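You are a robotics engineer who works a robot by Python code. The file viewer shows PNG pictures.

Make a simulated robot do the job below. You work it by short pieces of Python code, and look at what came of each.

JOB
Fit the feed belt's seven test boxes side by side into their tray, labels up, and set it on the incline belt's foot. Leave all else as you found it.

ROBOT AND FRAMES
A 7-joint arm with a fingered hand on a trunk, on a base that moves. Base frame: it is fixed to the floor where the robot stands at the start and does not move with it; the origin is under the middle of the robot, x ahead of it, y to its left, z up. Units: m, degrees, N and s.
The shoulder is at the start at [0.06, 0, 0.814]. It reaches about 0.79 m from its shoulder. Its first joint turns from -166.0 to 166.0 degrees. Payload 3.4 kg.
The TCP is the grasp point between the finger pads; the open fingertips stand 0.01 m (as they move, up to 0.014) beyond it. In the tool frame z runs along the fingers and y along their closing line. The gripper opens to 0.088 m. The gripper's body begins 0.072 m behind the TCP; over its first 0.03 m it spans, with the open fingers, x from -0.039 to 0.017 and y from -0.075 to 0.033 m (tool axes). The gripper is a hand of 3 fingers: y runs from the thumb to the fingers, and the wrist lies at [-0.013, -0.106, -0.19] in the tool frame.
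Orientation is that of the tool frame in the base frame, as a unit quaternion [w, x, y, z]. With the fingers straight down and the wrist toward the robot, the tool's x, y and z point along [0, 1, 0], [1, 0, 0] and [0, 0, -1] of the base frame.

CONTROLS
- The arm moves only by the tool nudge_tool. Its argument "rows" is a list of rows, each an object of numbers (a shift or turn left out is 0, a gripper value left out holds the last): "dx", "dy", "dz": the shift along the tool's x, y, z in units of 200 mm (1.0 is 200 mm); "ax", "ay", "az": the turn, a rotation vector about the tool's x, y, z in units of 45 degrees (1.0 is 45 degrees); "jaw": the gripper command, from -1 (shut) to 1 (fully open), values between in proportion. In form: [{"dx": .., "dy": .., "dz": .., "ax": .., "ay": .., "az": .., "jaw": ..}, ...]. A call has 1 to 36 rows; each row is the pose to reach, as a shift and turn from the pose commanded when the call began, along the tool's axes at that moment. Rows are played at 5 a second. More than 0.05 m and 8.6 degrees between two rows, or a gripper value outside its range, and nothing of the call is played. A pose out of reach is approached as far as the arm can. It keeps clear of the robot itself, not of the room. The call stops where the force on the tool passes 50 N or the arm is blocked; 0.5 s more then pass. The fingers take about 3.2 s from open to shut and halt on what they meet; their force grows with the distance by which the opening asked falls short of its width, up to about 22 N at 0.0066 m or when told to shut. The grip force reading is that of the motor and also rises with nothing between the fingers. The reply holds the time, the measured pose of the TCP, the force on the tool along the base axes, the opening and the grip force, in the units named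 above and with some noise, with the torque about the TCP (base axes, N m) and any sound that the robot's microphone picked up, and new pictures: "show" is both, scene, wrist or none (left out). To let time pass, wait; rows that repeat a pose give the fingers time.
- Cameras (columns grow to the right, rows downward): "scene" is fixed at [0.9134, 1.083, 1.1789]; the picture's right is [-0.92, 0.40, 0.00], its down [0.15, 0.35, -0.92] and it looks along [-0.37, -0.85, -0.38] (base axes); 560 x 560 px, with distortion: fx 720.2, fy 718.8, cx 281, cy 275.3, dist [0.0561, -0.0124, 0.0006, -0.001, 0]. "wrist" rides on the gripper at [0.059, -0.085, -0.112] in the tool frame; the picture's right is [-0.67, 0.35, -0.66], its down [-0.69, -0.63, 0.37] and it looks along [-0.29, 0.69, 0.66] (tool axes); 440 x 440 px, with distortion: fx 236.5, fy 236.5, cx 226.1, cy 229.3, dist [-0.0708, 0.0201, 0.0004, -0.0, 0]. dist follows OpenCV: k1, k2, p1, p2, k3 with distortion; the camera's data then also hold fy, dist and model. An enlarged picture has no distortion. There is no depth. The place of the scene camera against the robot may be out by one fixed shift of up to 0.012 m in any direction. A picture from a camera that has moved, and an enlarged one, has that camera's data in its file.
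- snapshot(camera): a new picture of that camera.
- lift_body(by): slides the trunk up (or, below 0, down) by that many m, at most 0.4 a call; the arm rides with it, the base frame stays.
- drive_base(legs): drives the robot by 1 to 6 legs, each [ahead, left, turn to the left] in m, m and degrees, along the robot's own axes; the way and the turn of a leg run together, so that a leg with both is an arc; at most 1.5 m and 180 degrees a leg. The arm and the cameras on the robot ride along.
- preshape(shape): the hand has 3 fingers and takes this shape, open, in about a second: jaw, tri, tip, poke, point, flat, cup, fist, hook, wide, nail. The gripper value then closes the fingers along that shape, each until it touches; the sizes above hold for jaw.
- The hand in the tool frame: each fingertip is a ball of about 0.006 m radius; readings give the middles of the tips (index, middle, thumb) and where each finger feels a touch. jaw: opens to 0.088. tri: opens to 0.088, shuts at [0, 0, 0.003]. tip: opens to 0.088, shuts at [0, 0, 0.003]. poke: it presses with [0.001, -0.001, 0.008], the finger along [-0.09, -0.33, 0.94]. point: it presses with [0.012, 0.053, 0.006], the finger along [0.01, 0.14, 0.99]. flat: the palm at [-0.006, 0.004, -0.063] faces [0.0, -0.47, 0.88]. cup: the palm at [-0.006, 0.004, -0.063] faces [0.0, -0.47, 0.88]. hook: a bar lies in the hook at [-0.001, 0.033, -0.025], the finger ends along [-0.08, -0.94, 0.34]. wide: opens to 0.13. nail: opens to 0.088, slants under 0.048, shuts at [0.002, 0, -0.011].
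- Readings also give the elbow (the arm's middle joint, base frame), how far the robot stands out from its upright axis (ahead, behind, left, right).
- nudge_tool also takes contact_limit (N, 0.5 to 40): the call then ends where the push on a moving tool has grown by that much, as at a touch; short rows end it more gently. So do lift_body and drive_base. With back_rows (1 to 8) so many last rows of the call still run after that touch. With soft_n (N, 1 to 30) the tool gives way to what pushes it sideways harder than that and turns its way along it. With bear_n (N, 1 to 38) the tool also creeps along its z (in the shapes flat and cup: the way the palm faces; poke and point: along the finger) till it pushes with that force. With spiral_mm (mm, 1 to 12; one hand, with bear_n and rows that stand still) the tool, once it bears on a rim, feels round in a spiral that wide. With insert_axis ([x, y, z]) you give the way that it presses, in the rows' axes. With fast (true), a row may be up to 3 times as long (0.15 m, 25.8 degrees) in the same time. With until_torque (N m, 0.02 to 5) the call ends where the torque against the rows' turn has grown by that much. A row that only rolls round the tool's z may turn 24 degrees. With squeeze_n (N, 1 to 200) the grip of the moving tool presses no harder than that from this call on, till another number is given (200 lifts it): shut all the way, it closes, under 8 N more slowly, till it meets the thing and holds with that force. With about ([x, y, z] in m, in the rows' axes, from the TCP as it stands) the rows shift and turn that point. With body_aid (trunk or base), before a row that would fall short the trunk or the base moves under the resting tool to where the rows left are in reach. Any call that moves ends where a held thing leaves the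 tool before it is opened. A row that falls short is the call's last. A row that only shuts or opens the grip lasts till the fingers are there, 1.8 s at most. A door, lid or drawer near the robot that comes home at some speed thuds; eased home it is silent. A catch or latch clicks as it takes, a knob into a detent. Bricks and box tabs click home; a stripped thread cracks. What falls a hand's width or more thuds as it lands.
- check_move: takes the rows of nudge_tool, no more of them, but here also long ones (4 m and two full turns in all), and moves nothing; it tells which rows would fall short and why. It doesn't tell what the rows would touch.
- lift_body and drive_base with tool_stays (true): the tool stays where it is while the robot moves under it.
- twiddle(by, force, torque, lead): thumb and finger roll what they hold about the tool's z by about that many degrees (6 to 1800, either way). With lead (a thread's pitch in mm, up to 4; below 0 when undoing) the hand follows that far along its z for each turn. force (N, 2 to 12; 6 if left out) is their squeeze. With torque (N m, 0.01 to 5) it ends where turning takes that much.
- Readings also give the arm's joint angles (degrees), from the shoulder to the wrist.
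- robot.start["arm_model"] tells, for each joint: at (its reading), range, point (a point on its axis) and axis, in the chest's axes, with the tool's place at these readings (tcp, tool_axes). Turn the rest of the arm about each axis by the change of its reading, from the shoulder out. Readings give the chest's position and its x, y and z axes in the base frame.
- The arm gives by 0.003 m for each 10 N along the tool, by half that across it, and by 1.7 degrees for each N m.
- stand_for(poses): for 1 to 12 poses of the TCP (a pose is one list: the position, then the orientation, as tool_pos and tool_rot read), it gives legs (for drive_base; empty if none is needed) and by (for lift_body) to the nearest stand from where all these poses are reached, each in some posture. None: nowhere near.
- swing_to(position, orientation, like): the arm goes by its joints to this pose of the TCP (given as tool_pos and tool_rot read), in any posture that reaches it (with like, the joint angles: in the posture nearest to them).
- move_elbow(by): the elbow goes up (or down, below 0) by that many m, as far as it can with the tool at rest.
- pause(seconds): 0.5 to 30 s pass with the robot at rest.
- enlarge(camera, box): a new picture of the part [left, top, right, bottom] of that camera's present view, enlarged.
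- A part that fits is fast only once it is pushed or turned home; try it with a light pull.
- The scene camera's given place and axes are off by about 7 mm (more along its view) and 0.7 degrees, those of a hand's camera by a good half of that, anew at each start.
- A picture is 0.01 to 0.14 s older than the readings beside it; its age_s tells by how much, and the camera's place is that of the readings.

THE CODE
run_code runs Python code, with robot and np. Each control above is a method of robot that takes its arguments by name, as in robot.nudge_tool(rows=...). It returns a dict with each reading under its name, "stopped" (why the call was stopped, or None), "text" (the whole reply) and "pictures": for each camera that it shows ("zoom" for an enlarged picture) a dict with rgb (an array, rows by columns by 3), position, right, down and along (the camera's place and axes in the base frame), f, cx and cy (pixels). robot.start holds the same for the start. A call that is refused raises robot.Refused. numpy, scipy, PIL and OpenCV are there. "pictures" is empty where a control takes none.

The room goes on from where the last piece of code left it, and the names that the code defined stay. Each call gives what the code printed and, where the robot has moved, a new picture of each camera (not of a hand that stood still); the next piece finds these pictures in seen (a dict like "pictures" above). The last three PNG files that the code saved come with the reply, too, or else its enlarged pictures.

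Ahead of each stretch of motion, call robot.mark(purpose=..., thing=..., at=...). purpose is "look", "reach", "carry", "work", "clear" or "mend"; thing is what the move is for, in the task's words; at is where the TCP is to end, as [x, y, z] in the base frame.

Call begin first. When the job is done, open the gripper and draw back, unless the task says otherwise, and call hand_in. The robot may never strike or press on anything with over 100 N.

Request:
begin()

```text
The code runs in /workdir/runs/start0.
clock: 0.0
tool_pos: [0.3507, 0.4354, 0.9459]
tool_rot: [-0.001, 0.705, 0.709, 0.0]
ft_force: [-1.0, -0.1, -0.2]
torque: [0.01, -0.02, -0.01]
grip_width: 0.0874
grasp_force: 0.0
shape: jaw
fingertips: [[0.0049, 0.0486, 0.0016], [-0.0087, 0.0497, 0.0034], [-0.0001, -0.0498, 0.0011]]
joint angles: [88.0, -48.5, 99.8, 38.8, 28.3, 89.5, 42.5]
elbow: [0.0853, 0.1997, 0.9835]
trunk travel left (down, up): [-0.287, 0.303]
robot x, y, heading: [-0.0019, -0.0011, -0.2]
stands out: [0.414, 0.245, 0.513, 0.237]
chest position: [0.0001, 0.0018, 0.8139]
chest axes: [[1.0, 0.0, 0.0006], [0.0, 1.0, -0.0014], [-0.0006, 0.0014, 1.0]]
at 0 s; pictures: scene, wrist
```

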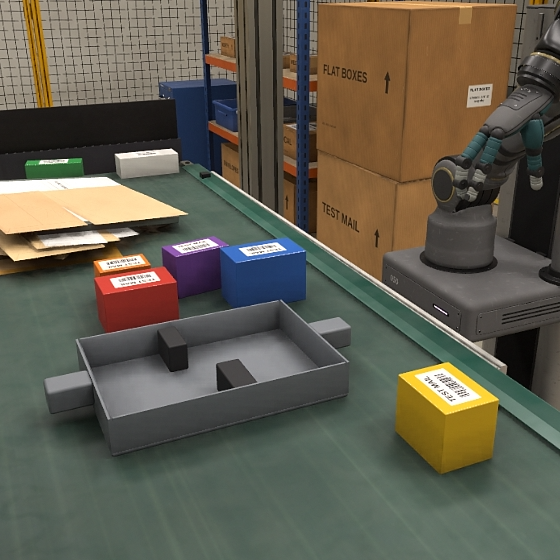

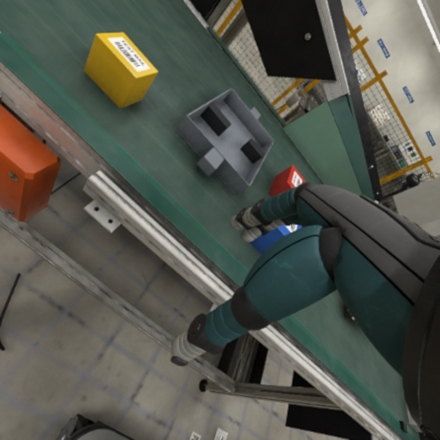

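```python
import numpy as np, cv2, json
from PIL import Image
s=robot.start
print({k:(v if k not in('pictures','text') else None) for k,v in s.items()})
for c,p in s['pictures'].items():
    print(c,{k:(v if k!='rgb' else v.shape) for k,v in p.items()})
def save(p,name,sc=1):
    im=Image.fromarray(np.asarray(p['rgb']).astype(np.uint8))
    if sc!=1: im=im.resize((int(im.width*sc),int(im.height*sc)),Image.LANCZOS)
    im.save(name)
save(s['pictures']['scene'],'s0.png',2); save(s['pictures']['wrist'],'w0.png',2.5)
```

```text
{'stopped': None, 'text': None, 'clock': 0.0, 'tool_pos': [0.3507, 0.4354, 0.9459], 'tool_rot': [-0.001, 0.705, 0.709, 0.0], 'ft_force': [-1.0, -0.1, -0.2], 'torque': [0.01, -0.02, -0.01], 'grip_width': 0.0874, 'grasp_force': 0.0, 'shape': 'jaw', 'fingertips': [[0.0049, 0.0486, 0.0016], [-0.0087, 0.0497, 0.0034], [-0.0001, -0.0498, 0.0011]], 'joint angles': [88.0, -48.5, 99.8, 38.8, 28.3, 89.5, 42.5], 'elbow': [0.0853, 0.1997, 0.9835], 'trunk travel left (down, up)': [-0.287, 0.303], 'robot x, y, heading': [-0.0019, -0.0011, -0.2], 'stands out': [0.414, 0.245, 0.513, 0.237], 'chest position': [0.0001, 0.0018, 0.8139], 'chest axes': [[1.0, 0.0, 0.0006], [0.0, 1.0, -0.0014], [-0.0006, 0.0014, 1.0]], 'pictures': None, 'arm_model': {'at': [88.01, -48.5, 99.77, 38.77, 28.33, 89.46, 42.45], 'range': [[-164.0, 164.0], [-84.0, 118.0], [-147.0, 147.0], [2.0, 147.0], [-164.0, 164.0], [-115.0, 115.0], [-172.0, 172.0]], 'point': [[0.0604, -0.0009, -0.1532], [0.0605, -0.0012, 0.0003], [0.0585, 0.0572, 0.0522], [0.0875, 0.1985, 0.1688], [0.1198, 0.2777, 0.2299], [0.2453, 0.4202, 0.3223], [0.2874, 0.4204, 0.2664]], 'axis': [[-0.0006, 0.0014, -1.0], [0.9994, 0.0346, -0.0006], [-0.0255, 0.7476, 0.6637], [-0.1926, 0.6478, -0.7371], [0.5944, 0.6747, 0.4376], [-0.5401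, 0.7381, -0.4044], [0.6015, 0.0024, -0.7989]], 'slides': [False, False, False, False, False, False, False], 'tcp': [0.3512, 0.4334, 0.1325], 'tool_axes': [[-0.0011, 1.0, 0.0021], [1.0, 0.0011, -0.0004], [-0.0004, 0.0021, -1.0]]}}
scene {'position': array([0.9134, 1.083 , 1.1789]), 'right': array([-0.9175,  0.3976,  0.    ]), 'down': array([ 0.1529,  0.3527, -0.9232]), 'along': array([-0.3671, -0.847 , -0.3844]), 'f': 720.2, 'cx': 281.0, 'cy': 275.3, 'fy': 718.8, 'dist': array([ 0.0561, -0.0124,  0.0006, -0.001 ,  0.    ]), 'model': 'radial', 'age_s': 0.08, 'rgb': (560, 560, 3)}
wrist {'position': array([0.2646, 0.4941, 1.0584]), 'right': array([ 0.3489, -0.6695,  0.6558]), 'down': array([-0.6288, -0.6861, -0.3658]), 'along': array([ 0.6948, -0.2847, -0.6604]), 'f': 236.5, 'cx': 226.1, 'cy': 229.3, 'fy': 236.5, 'dist': array([-0.0708,  0.0201,  0.0004, -0.    ,  0.    ]), 'model': 'radial', 'age_s': 0.047, 'rgb': (440, 440, 3)}
at 0 s; pictures: s0.png, w0.png
```

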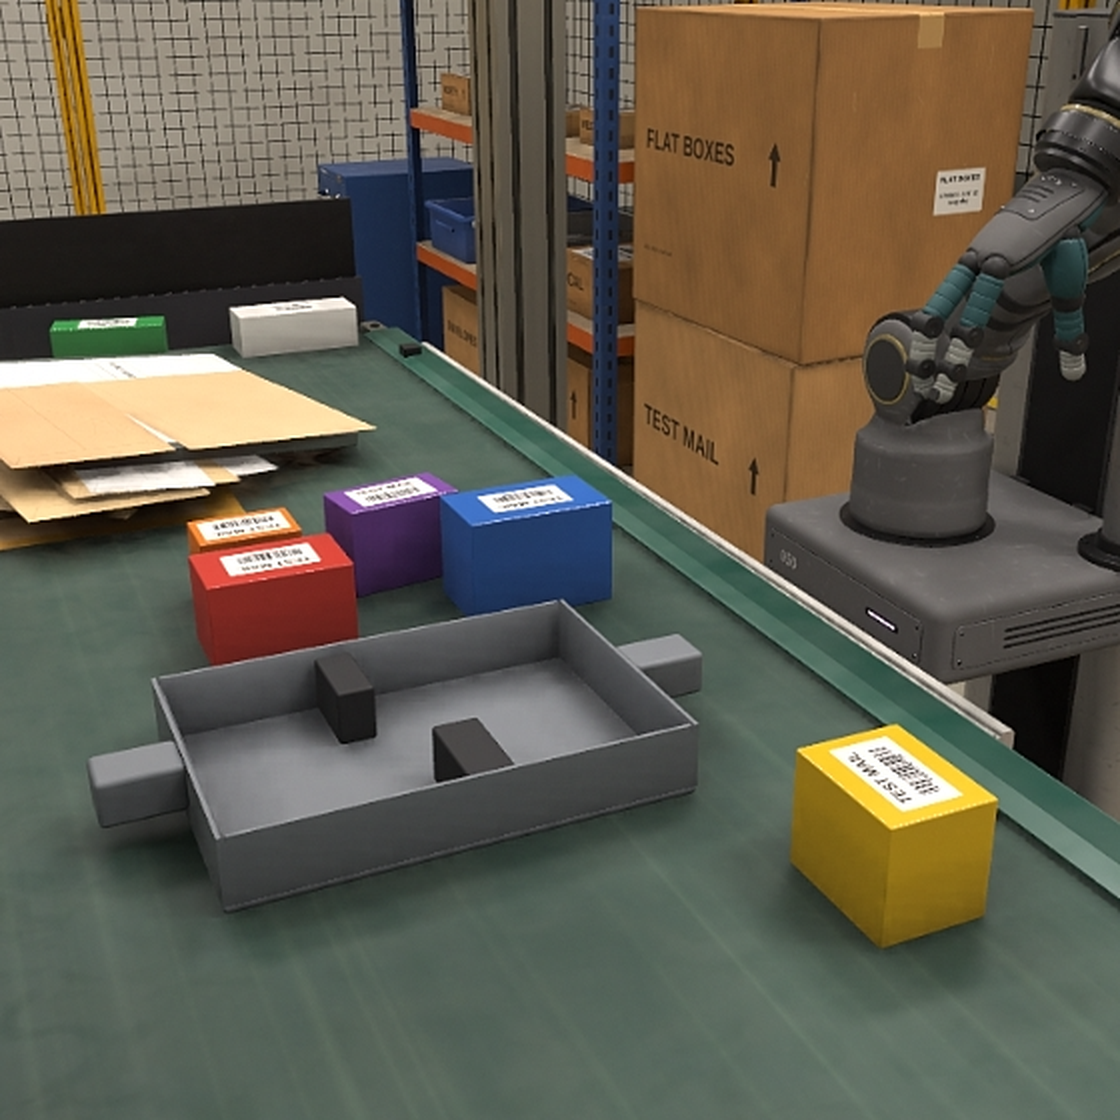

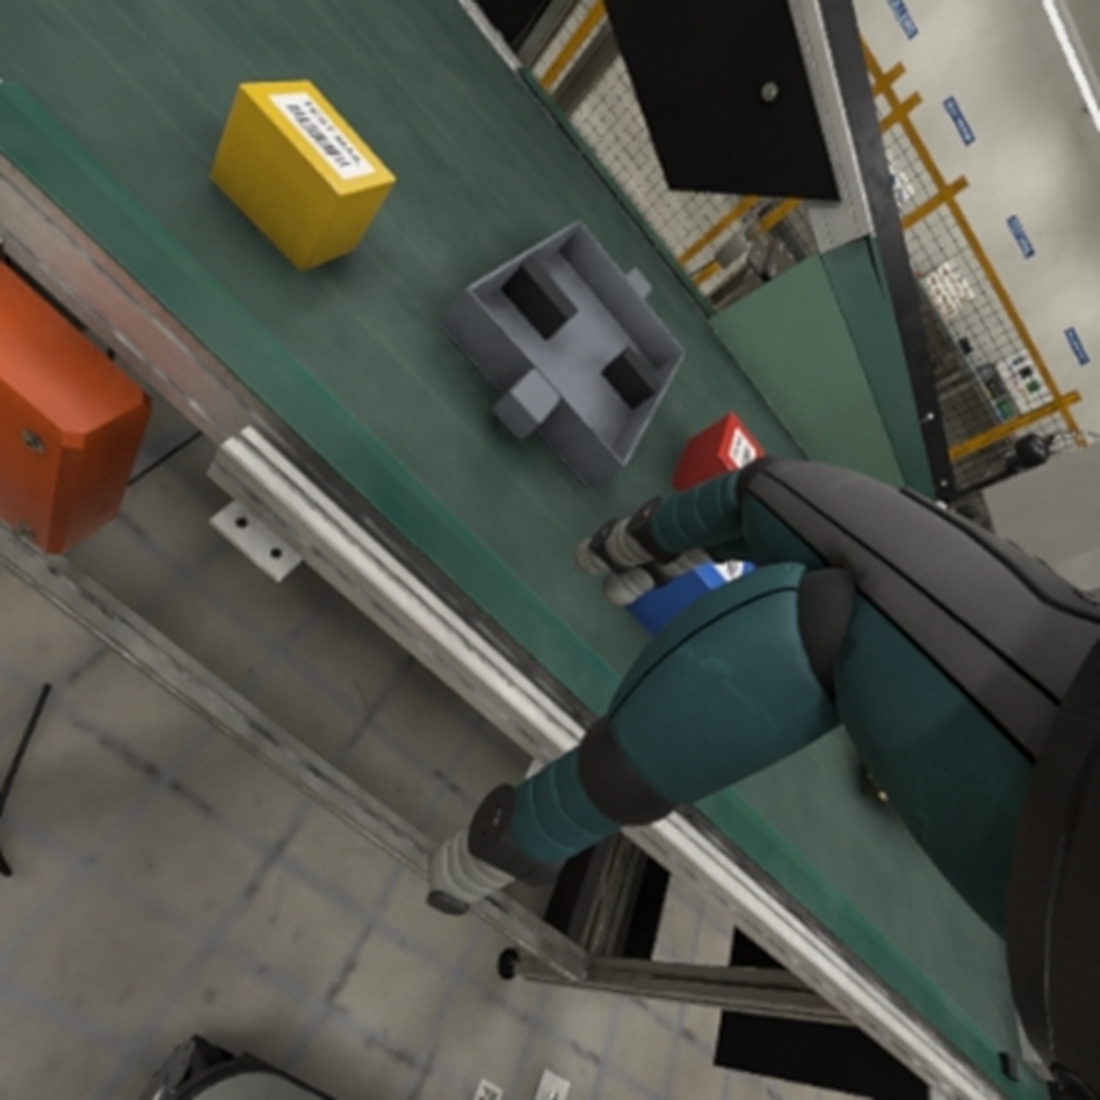

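```python
Z={}
def zoom(cam,box,name):
    r=robot.enlarge(camera=cam,box=box)
    p=r['pictures']['zoom']; Z[name]=p; save(p,name+'.png'); 
    print(name,{k:(v if k!='rgb' else v.shape) for k,v in p.items()})
    return p
zoom('scene',[30,215,360,545],'tray')
zoom('scene',[85,170,315,400],'boxes')
zoom('scene',[10,80,210,280],'far')
```

```text
tray {'position': array([0.9134, 1.083 , 1.1789]), 'right': array([-0.9175,  0.3976,  0.    ]), 'down': array([ 0.1529,  0.3527, -0.9232]), 'along': array([-0.3671, -0.847 , -0.3844]), 'f': 1228.7, 'cx': 425.0, 'cy': 102.8, 'age_s': 0.08, 'rgb': (560, 560, 3)}
boxes {'position': array([0.9134, 1.083 , 1.1789]), 'right': array([-0.9175,  0.3976,  0.    ]), 'down': array([ 0.1529,  0.3527, -0.9232]), 'along': array([-0.3671, -0.847 , -0.3844]), 'f': 1752.5, 'cx': 475.8, 'cy': 256.4, 'age_s': 0.08, 'rgb': (560, 560, 3)}
far {'position': array([0.9134, 1.083 , 1.1789]), 'right': array([-0.9175,  0.3976,  0.    ]), 'down': array([ 0.1529,  0.3527, -0.9232]), 'along': array([-0.3671, -0.847 , -0.3844]), 'f': 2021.9, 'cx': 756.2, 'cy': 546.8, 'age_s': 0.08, 'rgb': (560, 560, 3)}
at 0 s; pictures: tray.png, boxes.png, far.png
```

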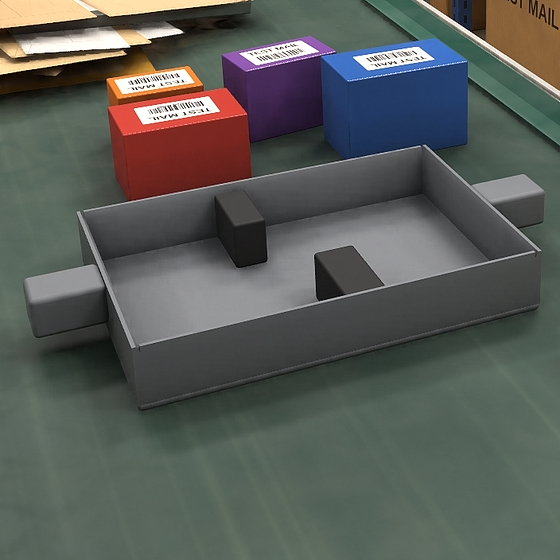

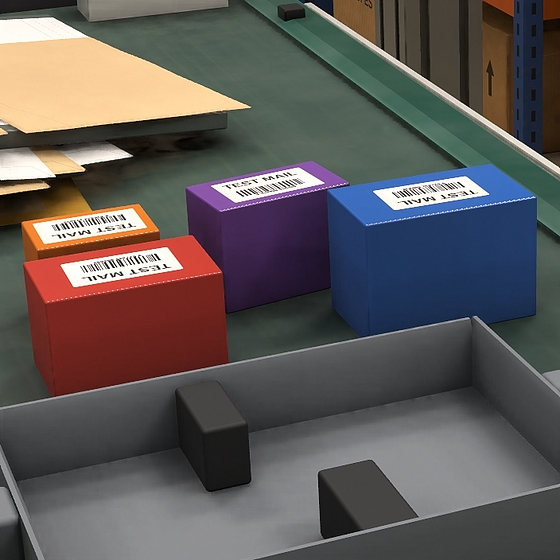

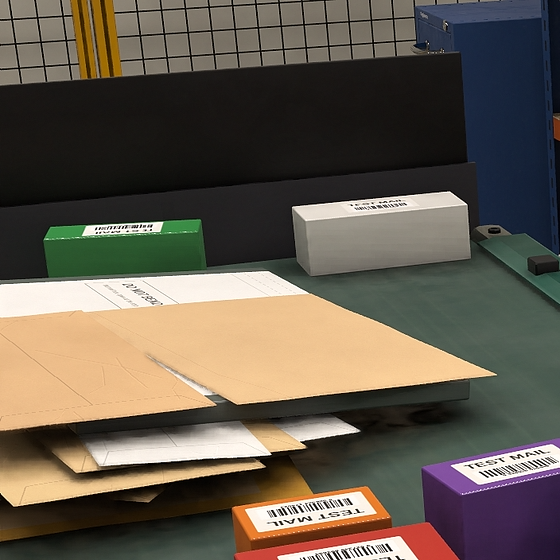

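```python
def ray(p,u,v):
    f=p['f']; fy=p.get('fy',f)
    if 'dist' in p and p['dist'] is not None:
        K=np.array([[f,0,p['cx']],[0,fy,p['cy']],[0,0,1]])
        x,y=cv2.undistortPointsIter(np.array([[[u,v]]],float),K,np.array(p['dist'],float),None,None,(3,100,1e-9))[0,0]
    else: x,y=(u-p['cx'])/f,(v-p['cy'])/fy
    d=np.array(p['right'])*x+np.array(p['down'])*y+np.array(p['along'])
    return np.array(p['position'],float),d/np.linalg.norm(d)
def onz(p,u,v,z):
    o,d=ray(p,u,v); return o+d*(z-o[2])/d[2]
def proj(p,P):
    P=np.asarray(P,float); q=P-np.array(p['position'])
    zz=q@np.array(p['along'])
    x=q@np.array(p['right'])/zz; y=q@np.array(p['down'])/zz
    if 'dist' in p and p['dist'] is not None:
        k1,k2,p1,p2,k3=p['dist']; r2=x*x+y*y; g=1+k1*r2+k2*r2**2+k3*r2**3
        x,y=x*g+2*p1*x*y+p2*(r2+2*x*x), y*g+p1*(r2+2*y*y)+2*p2*x*y
    return np.stack([p['f']*x+p['cx'],p.get('fy',p['f'])*y+p['cy']],-1)
def tri(obs):
    A=np.zeros((3,3));b=np.zeros(3);R=[]
    for p,u,v in obs:
        o,d=ray(p,u,v);M=np.eye(3)-np.outer(d,d);A+=M;b+=M@o;R.append((M,o))
    X=np.linalg.solve(A,b); return X,[round(float(np.linalg.norm(M@(X-o))),4) for M,o in R]
def reproj(p,along,f,W=1000,H=1000,up=(0,0,1)):
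    a=np.array(along,float);a/=np.linalg.norm(a); r=np.cross(a,up);r/=np.linalg.norm(r); d=np.cross(a,r)
    u,v=np.meshgrid(np.arange(W),np.arange(H))
    D=a+((u-W/2)/f)[...,None]*r+((v-H/2)/f)[...,None]*d
    uv=proj(p,np.array(p['position'])+D).astype(np.float32)
    uv[(D@np.array(p['along']))/np.linalg.norm(D,axis=-1)<0.45]=-10
    im=cv2.remap(np.asarray(p['rgb']).astype(np.uint8),uv[...,0],uv[...,1],cv2.INTER_CUBIC)
    return dict(rgb=im,position=np.array(p['position']),right=r,down=d,along=a,f=f,cx=W/2,cy=H/2)
S0=s['pictures']['scene'];W0=s['pictures']['wrist']
q=reproj(W0,[0.8,-0.4,-0.3],450);save(q,'up.png')
zoom('wrist',[240,0,440,200],'wz1')
zoom('wrist',[160,70,310,220],'wz2')
print(tri([(S0,797/2,749/2),(W0,396/2.5,180/2.5)]))
print(tri([(S0,891/2,828/2),(W0,307/2.5,80/2.5)]))
print(tri([(S0,998/2,799/2),(W0,241/2.5,84/2.5)]))
print(tri([(S0,985/2,915/2),(W0,211/2.5,177/2.5)]))
print(tri([(S0,697/2,723/2),(W0,467/2.5,289/2.5)]))
print(tri([(S0,218/2,838/2),(W0,581/2.5,221/2.5)]))
print(tri([(S0,561/2,600/2),(W0,623/2.5,465/2.5)]))
print(tri([(S0,153/2,678/2),(W0,684/2.5,353/2.5)]))
```

```text
wz1 {'position': array([0.2646, 0.4941, 1.0584]), 'right': array([ 0.3489, -0.6695,  0.6558]), 'down': array([-0.6288, -0.6861, -0.3658]), 'along': array([ 0.6948, -0.2847, -0.6604]), 'f': 483.0, 'cx': -27.2, 'cy': 499.8, 'age_s': 0.047, 'rgb': (440, 440, 3)}
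wz2 {'position': array([0.2646, 0.4941, 1.0584]), 'right': array([ 0.3489, -0.6695,  0.6558]), 'down': array([-0.6288, -0.6861, -0.3658]), 'along': array([ 0.6948, -0.2847, -0.6604]), 'f': 665.9, 'cx': 193.7, 'cy': 466.0, 'age_s': 0.047, 'rgb': (440, 440, 3)}
(array([0.60319153, 0.62244419, 0.8585753 ]), [0.0008, 0.0008])
(array([0.60233241, 0.68966786, 0.85890386]), [0.0008, 0.0008])
(array([0.55108788, 0.68929701, 0.85955811]), [0.0015, 0.0015])
(array([0.55072901, 0.68946653, 0.80287099]), [0.0019, 0.0019])
(array([0.61457647, 0.5552048 , 0.83865135]), [0.0001, 0.0001])
(array([0.84158447, 0.55584285, 0.83582058]), [0.0004, 0.0004])
(array([0.61763914, 0.40004905, 0.83792848]), [0.0007, 0.0007])
(array([0.84344778, 0.40014768, 0.83503149]), [0.0012, 0.0012])
at 0 s; pictures: up.png, wz1.png, wz2.png
```

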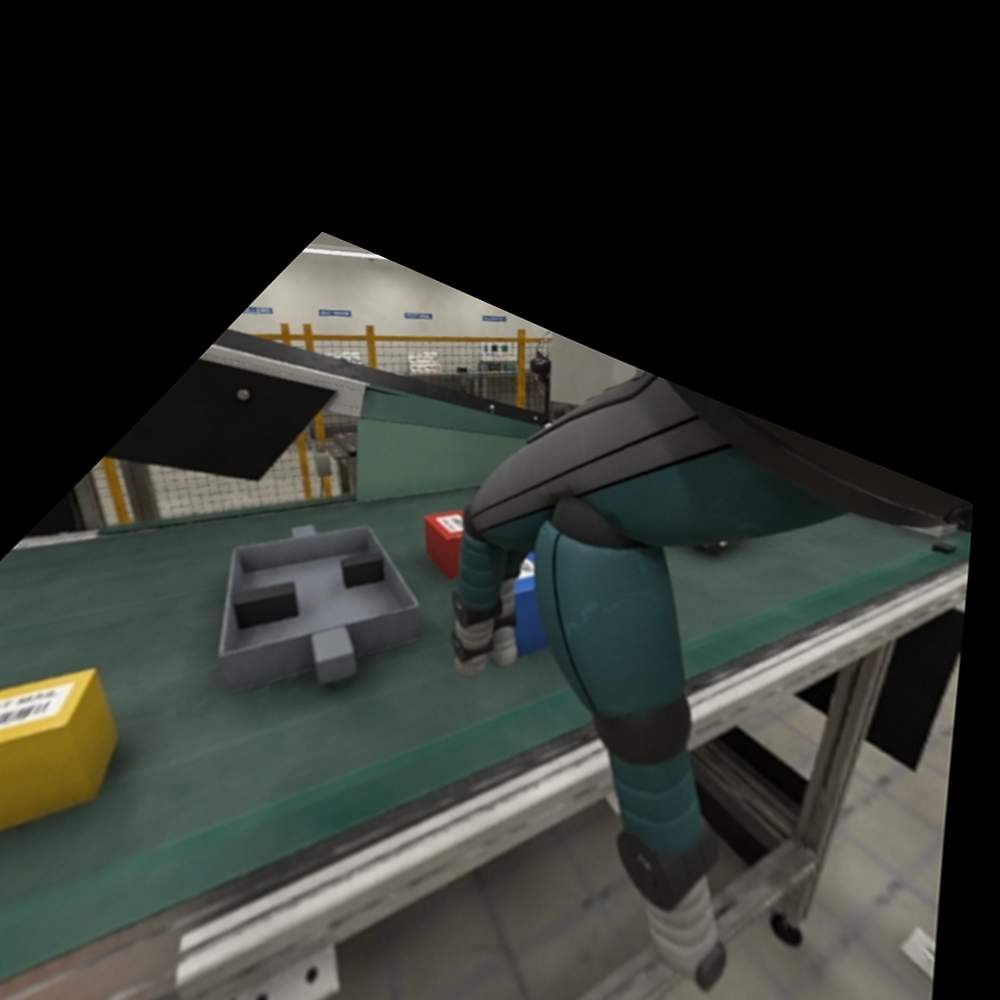

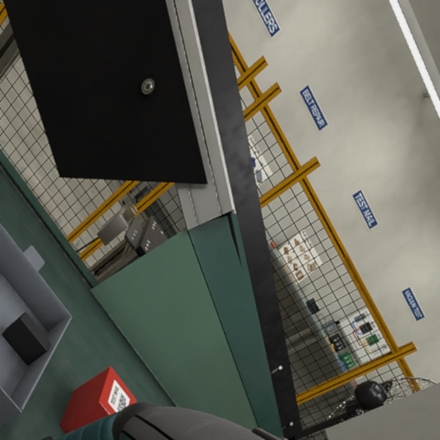

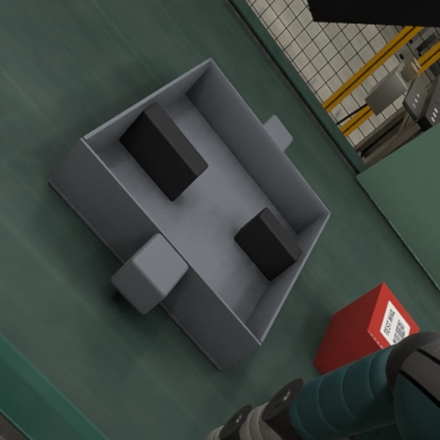

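```python
import time
def mosaic(cam,box,sc=4,step=None):
    # returns an undistorted high-res picture stitched from enlargements
    base=robot.snapshot(camera=cam)['pictures'][cam]
    N=base['rgb'].shape[0]
    w=int(N/sc); step=step or int(w*0.85)
    l,t,r,b=box
    F=base['f']*sc
    # extents in undistorted coordinates
    cs=[]
    for u,v in [(l,t),(r,t),(l,b),(r,b),((l+r)/2,t),((l+r)/2,b),(l,(t+b)/2),(r,(t+b)/2)]:
        o,d=ray(base,u,v); zz=d@base['along']; cs.append((d@base['right']/zz*F,d@base['down']/zz*F))
    cs=np.array(cs); mn=np.floor(cs.min(0)); mx=np.ceil(cs.max(0)); Wd,Ht=(mx-mn).astype(int)
    acc=np.zeros((Ht,Wd,3),np.float32); wt=np.zeros((Ht,Wd),np.float32)
    def starts(a,b):
        if b-a<=w: return [int(min(max(0,(a+b-w)/2),N-w))]
        n=int(np.ceil((b-a-w)/step))+1
        return [int(round(x)) for x in np.linspace(a,b-w,n)]
    for y0 in starts(t,b):
        for x0 in starts(l,r):
            p=robot.enlarge(camera=cam,box=[x0,y0,x0+w,y0+w])['pictures']['zoom']
            k=F/p['f']
            M=np.array([[k,0,-k*p['cx']-mn[0]],[0,k,-k*p['cy']-mn[1]]])
            n=p['rgb'].shape[0]
            g=np.minimum(np.arange(n),np.arange(n)[::-1]).astype(np.float32); g=np.clip((g-2)/30,0,1); g=np.outer(g,g)
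            im=cv2.warpAffine(np.asarray(p['rgb']).astype(np.float32),M,(Wd,Ht),flags=cv2.INTER_CUBIC)
            gw=cv2.warpAffine(g,M,(Wd,Ht))
            acc+=im*gw[...,None]; wt+=gw
    out=np.clip(acc/np.maximum(wt,1e-6)[...,None],0,255).astype(np.uint8)
    return dict(rgb=out,position=p['position'],right=p['right'],down=p['down'],along=p['along'],f=F,cx=-mn[0],cy=-mn[1])
def crop(p,box,sc=1):
    l,t,r,b=[int(x) for x in box]; l=max(l,0);t=max(t,0)
    im=np.asarray(p['rgb'])[t:b,l:r].astype(np.uint8)
    q=dict(p); 
    if sc!=1: im=cv2.resize(im,None,fx=sc,fy=sc,interpolation=cv2.INTER_CUBIC)
    q['rgb']=im; q['f']=p['f']*sc
    if 'fy' in p: q['fy']=p['fy']*sc
    q['cx']=(p['cx']-l+0.5)*sc-0.5; q['cy']=(p['cy']-t+0.5)*sc-0.5
    return q
t0=time.time()
SM=mosaic('scene',[0,130,520,490],sc=5)
WM=mosaic('wrist',[70,20,320,270],sc=5)
print(time.time()-t0, SM['rgb'].shape, WM['rgb'].shape)
A=crop(SM,[200,780,1800,1680]);save(A,'a.png')
B=crop(SM,[440,480,1600,1060]);save(B,'b.png')
save(WM,'c.png')
```

```text
17.059401988983154 (1797, 2581, 3) (1325, 1327, 3)
at 0 s; pictures: a.png, b.png, c.png
```

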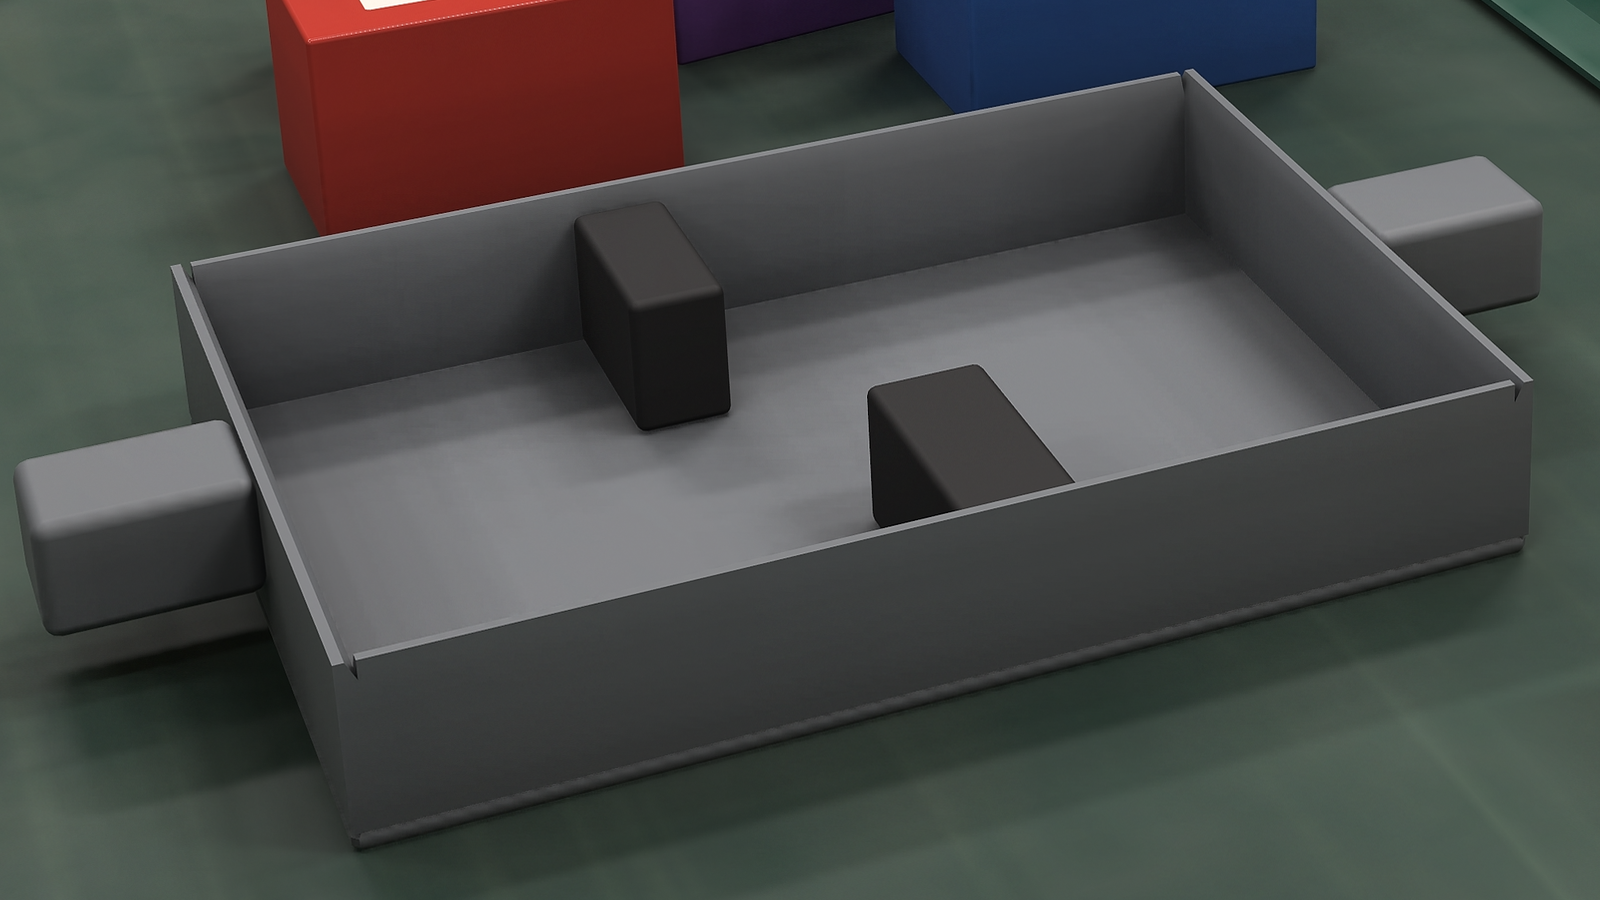

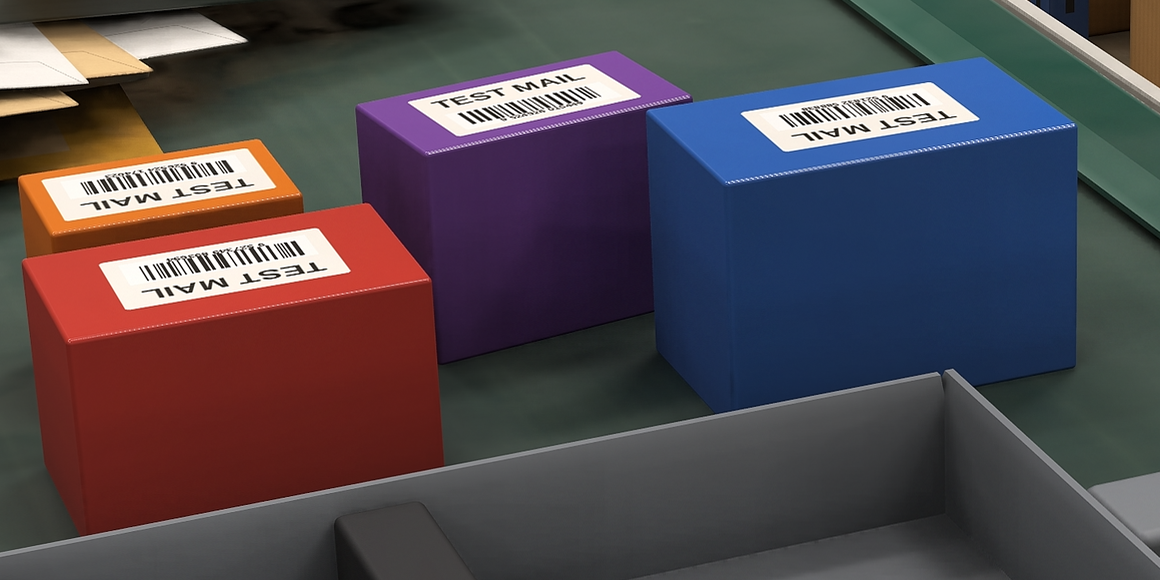

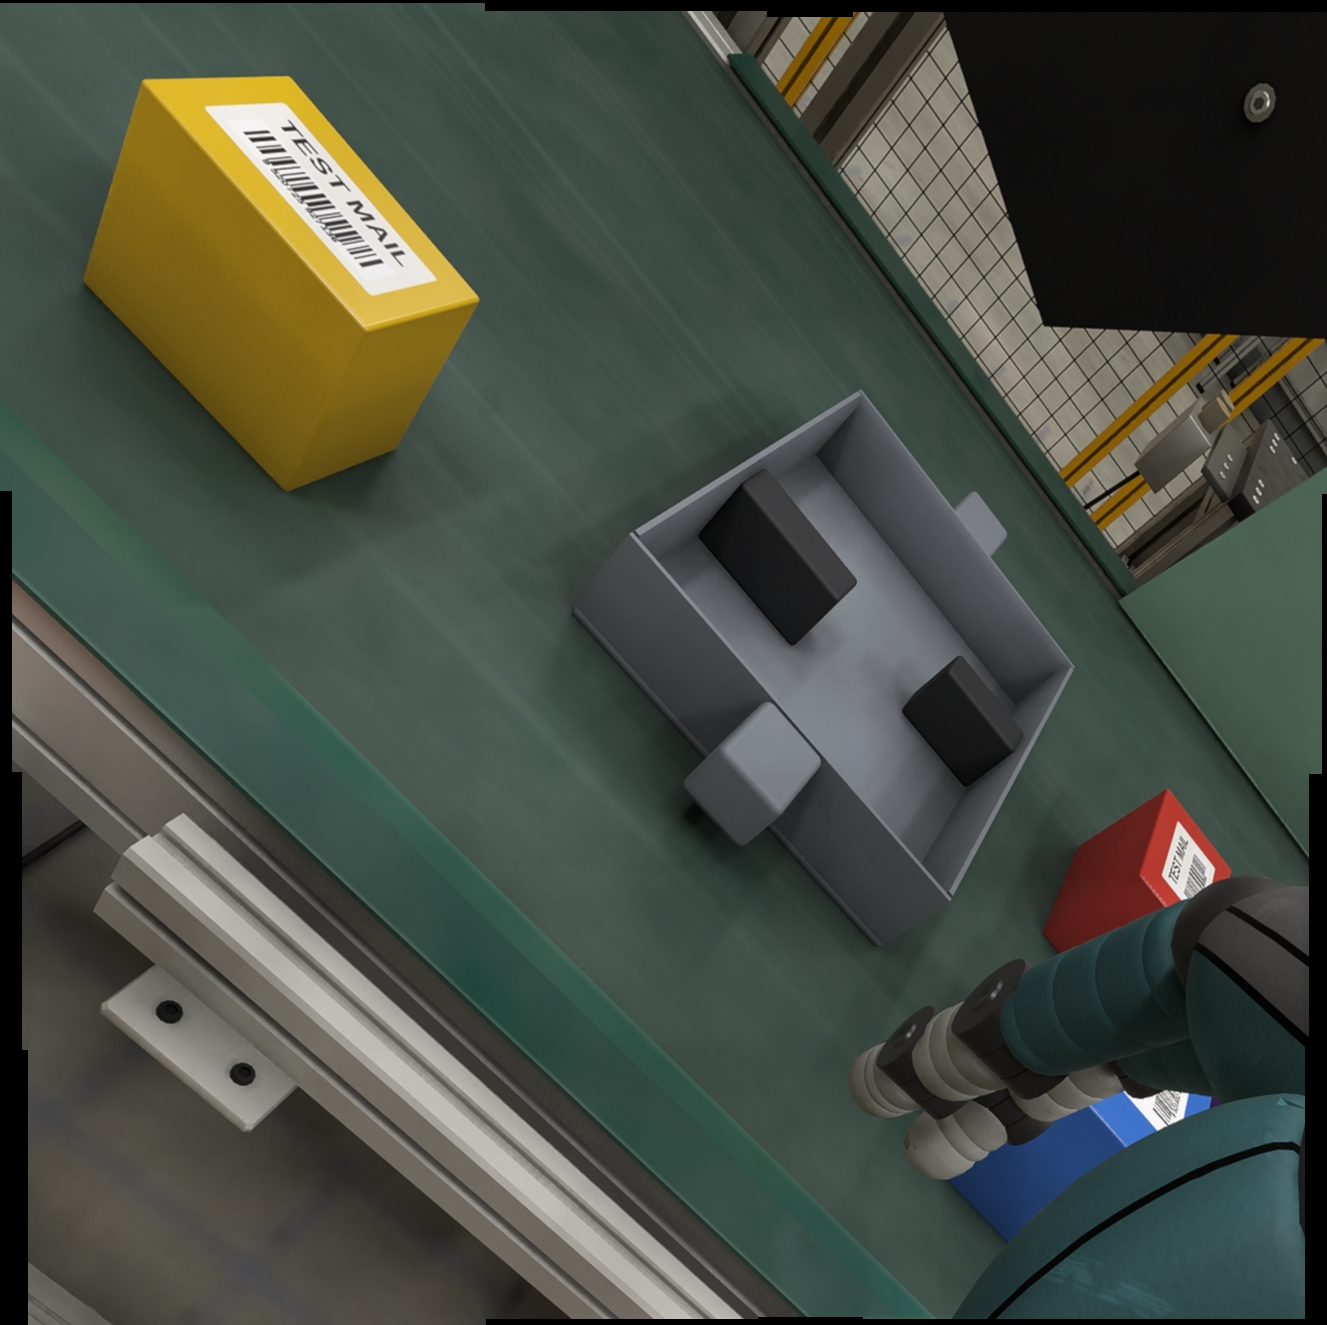

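```python
C=crop(SM,[1900,1100,2560,1760]);save(C,'a.png')
D=crop(SM,[80,60,1000,300],2);save(D,'b.png')
SH0=mosaic('scene',[420,70,560,230],sc=6);save(SH0,'c.png');print(SH0['rgb'].shape)
```

```text
(958, 833, 3)
at 0 s; pictures: a.png, b.png, c.png
```

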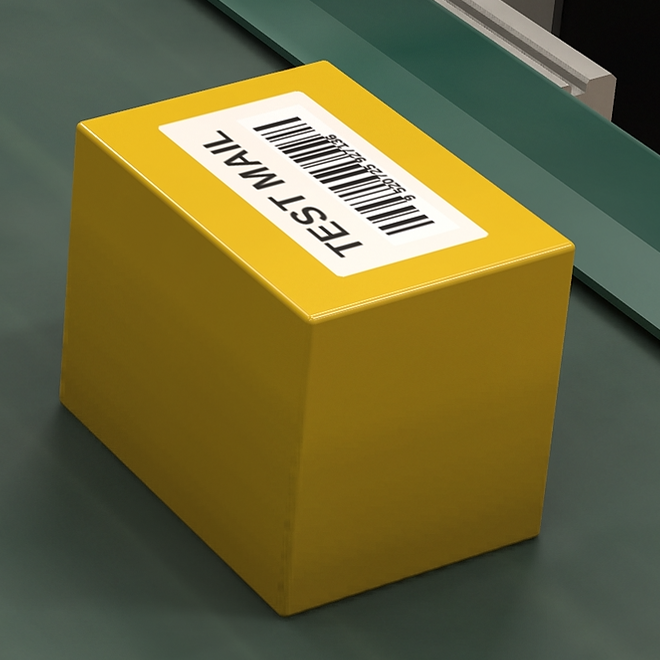

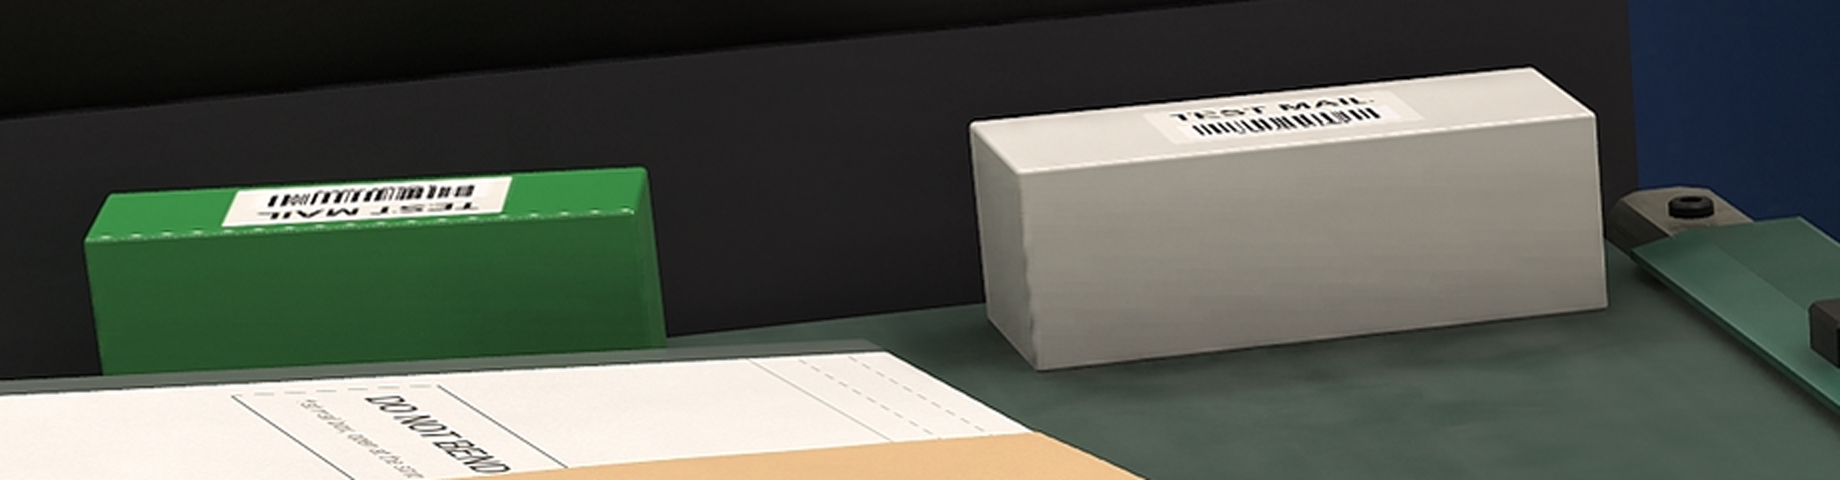

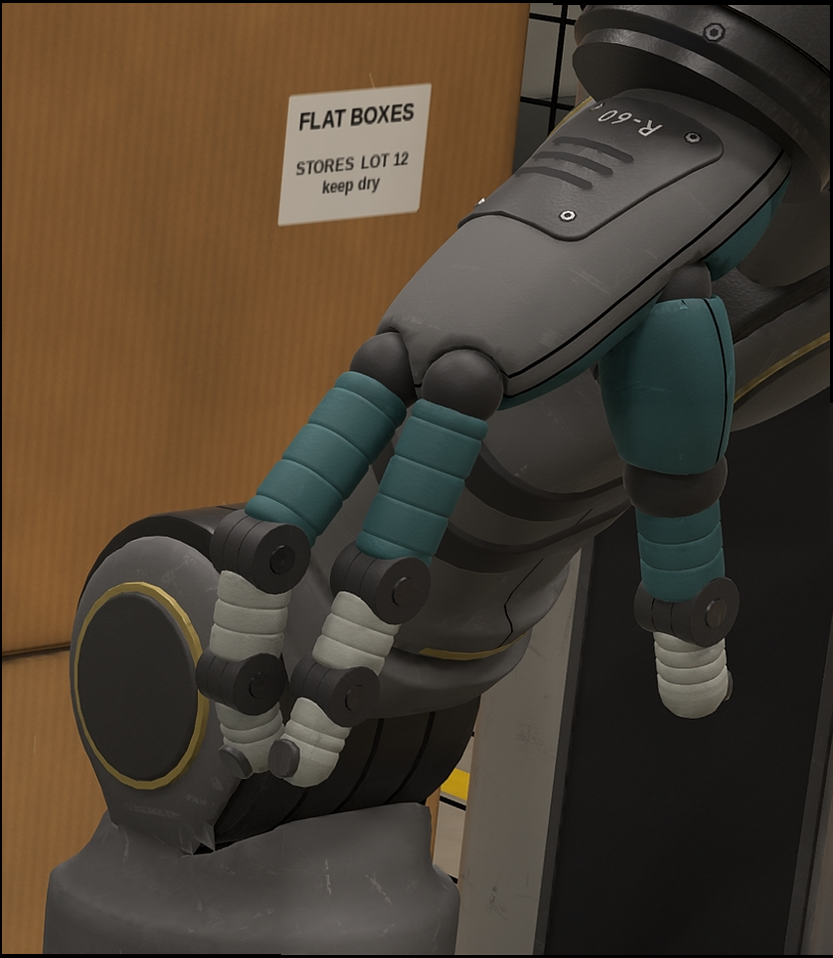

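```python
from scipy.optimize import least_squares
from scipy.spatial.transform import Rotation as Rot
def q2R(q): return Rot.from_quat([q[1],q[2],q[3],q[0]]).as_matrix()
def R2q(R):
    q=Rot.from_matrix(R).as_quat(); return [float(q[3]),float(q[0]),float(q[1]),float(q[2])]
def Rz(a): a=np.radians(a); return np.array([[np.cos(a),-np.sin(a),0],[np.sin(a),np.cos(a),0],[0,0,1]])
def adj(p,d):
    # d: shift (camera axes) and small turn (camera axes)
    Rm=np.stack([p['right'],p['down'],p['along']],1).astype(float)
    U,_,Vt=np.linalg.svd(Rm);Rm=U@Vt
    q=dict(p); q['position']=np.array(p['position'])+Rm@d[:3]
    R2=Rm@Rot.from_rotvec(d[3:6]).as_matrix()
    q['right'],q['down'],q['along']=R2[:,0],R2[:,1],R2[:,2]
    return q
names=['yellow','red','orange','purple','blue','white','green']
# (sx,sy,top)
obsB={'red':[(B,'s',{(1,-1,1):(22,259),(-1,-1,1):(369,203),(-1,1,1):(431,279),(1,1,1):(68,344),(1,-1,0):(45,463)}),
             (WM,'w',{(1,1,1):(1168,789),(-1,1,1):(1140,877),(1,-1,1):(1231,872),(-1,1,0):(1043,932),(1,1,0):(1078,848)})],
 'orange':[(B,'s',{(1,-1,1):(18,176),(-1,-1,1):(260,139),(-1,1,1):(303,196),(1,1,1):(50,238)})],
 'purple':[(B,'s',{(1,-1,1):(356,105),(-1,-1,1):(616,50),(-1,1,1):(693,100),(1,1,1):(427,155),(1,1,0):(440,364)})],
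 'blue':[(B,'s',{(1,-1,1):(646,109),(-1,-1,1):(981,57),(-1,1,1):(1077,124),(1,1,1):(727,185),(1,-1,0):(657,351),(-1,1,0):(1075,367)})],
 'yellow':[(C,'s',{(1,-1,1):(77,123),(-1,-1,1):(326,60),(-1,1,1):(576,245),(1,1,1):(311,323),(1,-1,0):(59,402),(1,1,0):(284,617),(-1,1,0):(539,535)}),
           (WM,'w',{(-1,1,1):(143,80),(1,1,1):(290,76),(1,-1,1):(480,299),(-1,-1,1):(366,331),(-1,1,0):(83,281),(-1,-1,0):(287,491),(1,-1,0):(396,449)})],
 'white':[(D,'s',{(1,-1,1):(970,122),(-1,-1,1):(1533,67),(-1,1,1):(1596,113),(1,1,1):(1018,172),(1,-1,0):(988,318),(1,1,0):(1038,370),(-1,1,0):(1607,306)})],
 'green':[(D,'s',{(1,-1,1):(106,194),(-1,-1,1):(647,167),(-1,1,1):(637,210),(1,1,1):(84,240)})]}
def boxpt(b,zb,k): return np.array([b[0],b[1],zb])+Rz(b[2])@np.array([k[0]*b[3]/2,k[1]*b[4]/2,k[2]*b[5]])
# tray: cx,cy,yaw, a,b (inner half at floor), t, flare at top, H top, zf, ext
def traypt(T,zb,k):
    cx,cy,yaw,a,b,t,fl,H,zf,e=T; kind,sx,sy=k
    l={'so':(sx*(a+fl+t),sy*(b+e),H),'si':(sx*(a+fl),sy*(b+e),H),'lo':(sx*(a+e),sy*(b+fl+t),H),'li':(sx*(a+e),sy*(b+fl),H),'fl':(sx*a,sy*b,zf),'bot':(sx*(a+e-0.0005),sy*(b+e-0.0005),0.0005)}[kind]
    return np.array([cx,cy,zb])+Rz(yaw)@np.array(l)
obsT=[(A,'s',{('so',1,-1):(171,266),('si',1,-1):(181,264),('so',1,1):(331,666),('si',1,1):(343,663),('so',-1,-1):(1193,69),('si',-1,-1):(1185,71),('so',-1,1):(1533,380),('si',-1,1):(1523,382),
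 ('lo',1,-1):(191,262),('li',1,-1):(193,267),('lo',-1,-1):(1177,72),('li',-1,-1):(1180,76),('li',1,1):(354,654),('lo',1,1):(357,660),('li',-1,1):(1510,380),('lo',-1,1):(1514,385),('fl',-1,-1):(1186,214),('bot',1,1):(355,850),('bot',-1,1):(1525,549)}),
 (WM,'w',{('so',-1,1):(631,534),('so',-1,-1):(950,900),('so',1,1):(861,390),('so',1,-1):(1074,666),('bot',-1,1):(571,611),('bot',-1,-1):(880,947),('fl',1,1):(816,455)})]
R0=q2R(s['tool_rot']);P0=np.array(s['tool_pos'])
tipsW=[P0+R0@np.array(t) for t in s['fingertips']]
print(proj(SH0,tipsW),proj(WM,tipsW))
def unpack(x): return x[:6],x[6:12],x[12],x[13:23],{n:x[23+6*i:29+6*i] for i,n in enumerate(names)}
def res(x):
    ds,dw,zb,T,bx=unpack(x); r=[]
    r+=list(ds[:3]/0.008)+list(ds[3:]/0.008)+list(dw[:3]/0.003)+list(dw[3:]/0.005)
    for n in names:
        for p,c,o in obsB[n]:
            q=adj(p,ds if c=='s' else dw)
            for k,uv in o.items(): r+=list((proj(q,boxpt(bx[n],zb,k))-uv)/1.5)
    for p,c,o in obsT:
        q=adj(p,ds if c=='s' else dw)
        for k,uv in o.items(): r+=list((proj(q,traypt(T,zb,k))-uv)/1.5)
    r+=list((proj(adj(SH0,ds),tipsW)-np.array([(305,755),(252,742),(692,684)])).ravel()/8)
    r+=[(bx['orange'][5]-bx['yellow'][5])/0.001,(bx['green'][5]-bx['yellow'][5])/0.001]
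    return np.array(r)
x0=np.r_[np.zeros(12),0.8,[0.73,0.478,0,0.11,0.075,0.002,0.002,0.037,0.003,0.002]]
for n in names:
    p,c,o=obsB[n][0]; cc=np.mean([onz(p,*uv,0.857) for k,uv in o.items() if k[2]==1],0)
    x0=np.r_[x0,cc[0],cc[1],0,0.07,0.05,0.057]
sol=least_squares(res,x0,x_scale='jac'); ds,dw,zb,T,bx=unpack(sol.x)
np.set_printoptions(precision=4,suppress=True,linewidth=160)
sd=np.sqrt(np.diag(np.linalg.inv(sol.jac.T@sol.jac))); u=unpack(sd)
print('rms',np.sqrt(np.mean(sol.fun**2)));print(ds,dw,zb,u[2]);print(T,u[3])
for n in names: print(n,bx[n],u[4][n])
print(sol.fun.round(1))
```

```text
[[305.5273785  763.08696226]
 [255.95728572 754.46608379]
 [692.70067856 696.94944392]] [[ 882.05229004 1075.21276975]
 [ 932.19624298 1134.00314626]
 [ 606.31951476 1713.63335789]]
rms 1.8436532059218596
[-0.0008  0.0029 -0.0004  0.004  -0.0004  0.0108] [-0.0019  0.0004 -0.0018  0.0051  0.0067 -0.0015] 0.8013337578386976 0.0019306848708363022
[0.7317 0.4795 0.3455 0.1094 0.0767 0.002  0.002  0.0379 0.0034 0.0018] [0.0031 0.0028 0.2288 0.0011 0.0008 0.0002 0.0006 0.0004 0.0005 0.0005]
yellow [0.5805 0.6587 0.5016 0.0522 0.0674 0.0571] [0.0023 0.0026 0.2708 0.0005 0.0006 0.0005]
red [0.7631 0.3087 0.4323 0.0834 0.0536 0.0535] [0.0033 0.0034 0.3252 0.0008 0.0007 0.0005]
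orange [ 0.7673  0.2582 -0.0772  0.0604  0.0435  0.0571] [0.0034 0.0046 0.5107 0.0007 0.0011 0.0011]
purple [0.6681 0.2374 7.9151 0.0748 0.0445 0.0567] [0.0029 0.0038 0.5818 0.0008 0.001  0.0006]
blue [0.603  0.3073 0.7721 0.092  0.056  0.0655] [0.0024 0.0032 0.3769 0.0008 0.0008 0.0006]
white [ 0.5789 -0.3877 -0.1049  0.1205  0.0483  0.0413] [0.0042 0.0091 0.3702 0.0011 0.001  0.0004]
green [  0.7696  -0.324  -12.2511   0.1003   0.0367   0.0571] [0.0046 0.01   0.4576 0.001  0.0013 0.0011]
[-0.1  0.4 -0.   0.5 -0.   1.4 -0.6  0.1 -0.6  1.   1.3 -0.3 -0.5  0.5 -0.6  0.4 -0.3 -0.  -0.5 -1.5  0.6 -0.2 -0.3  1.   0.8  0.5 -0.1  0.2 -0.9  0.2 -0.1
  0.6  0.6 -0.2 -0.   0.1 -0.9  0.7 -0.5 -0.4 -0.2  0.4 -0.4 -0.1  0.3  1.  -0.3 -0.3  0.6  1.8  0.2  0.2  0.4 -1.   1.4  1.1 -0.6  1.8 -0.  -0.2 -0.5  0.
  0.1  0.1 -0.   0.6  0.3 -0.7 -0.1 -0.7 -0.1  1.   0.2 -0.6 -0.5  0.4  0.6 -0.   0.   0.9 -0.1 -0.4 -0.3  0.2  0.  -0.7 -0.1 -0.3  0.5  0.3 -0.3  0.7 -0.2
  0.1 -0.4 -0.3  0.2 -0.4  0.5 -0.6 -0.3  0.2  0.7  0.3  0.5  0.8 -0.  -0.6 -0.  -0.3 -0.5  0.   2.6  0.8  2.7  0.9  1.2 -2.4  1.3 -2.4  0.2  1.2  0.1  0.9
 -2.4 -0.7 -2.  -0.6 -4.4 -1.1 -4.7 -1.6  2.1 -2.1  2.5 -2.6 -4.9  3.9 -5.2  4.1  6.3  1.3  7.1  1.2 -2.7 -0.1 10.3 -4.8 -9.6  0.9  0.5  0.3 -0.8  0.   1.1
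  0.4  0.5  0.9  3.2 -1.  -1.3 -2.2 -2.4 -1.7  0.  -0.2  0.5  0.4 -0.1 -0.   0.   0. ]
at 0 s; pictures: none, as the robot has not moved
```

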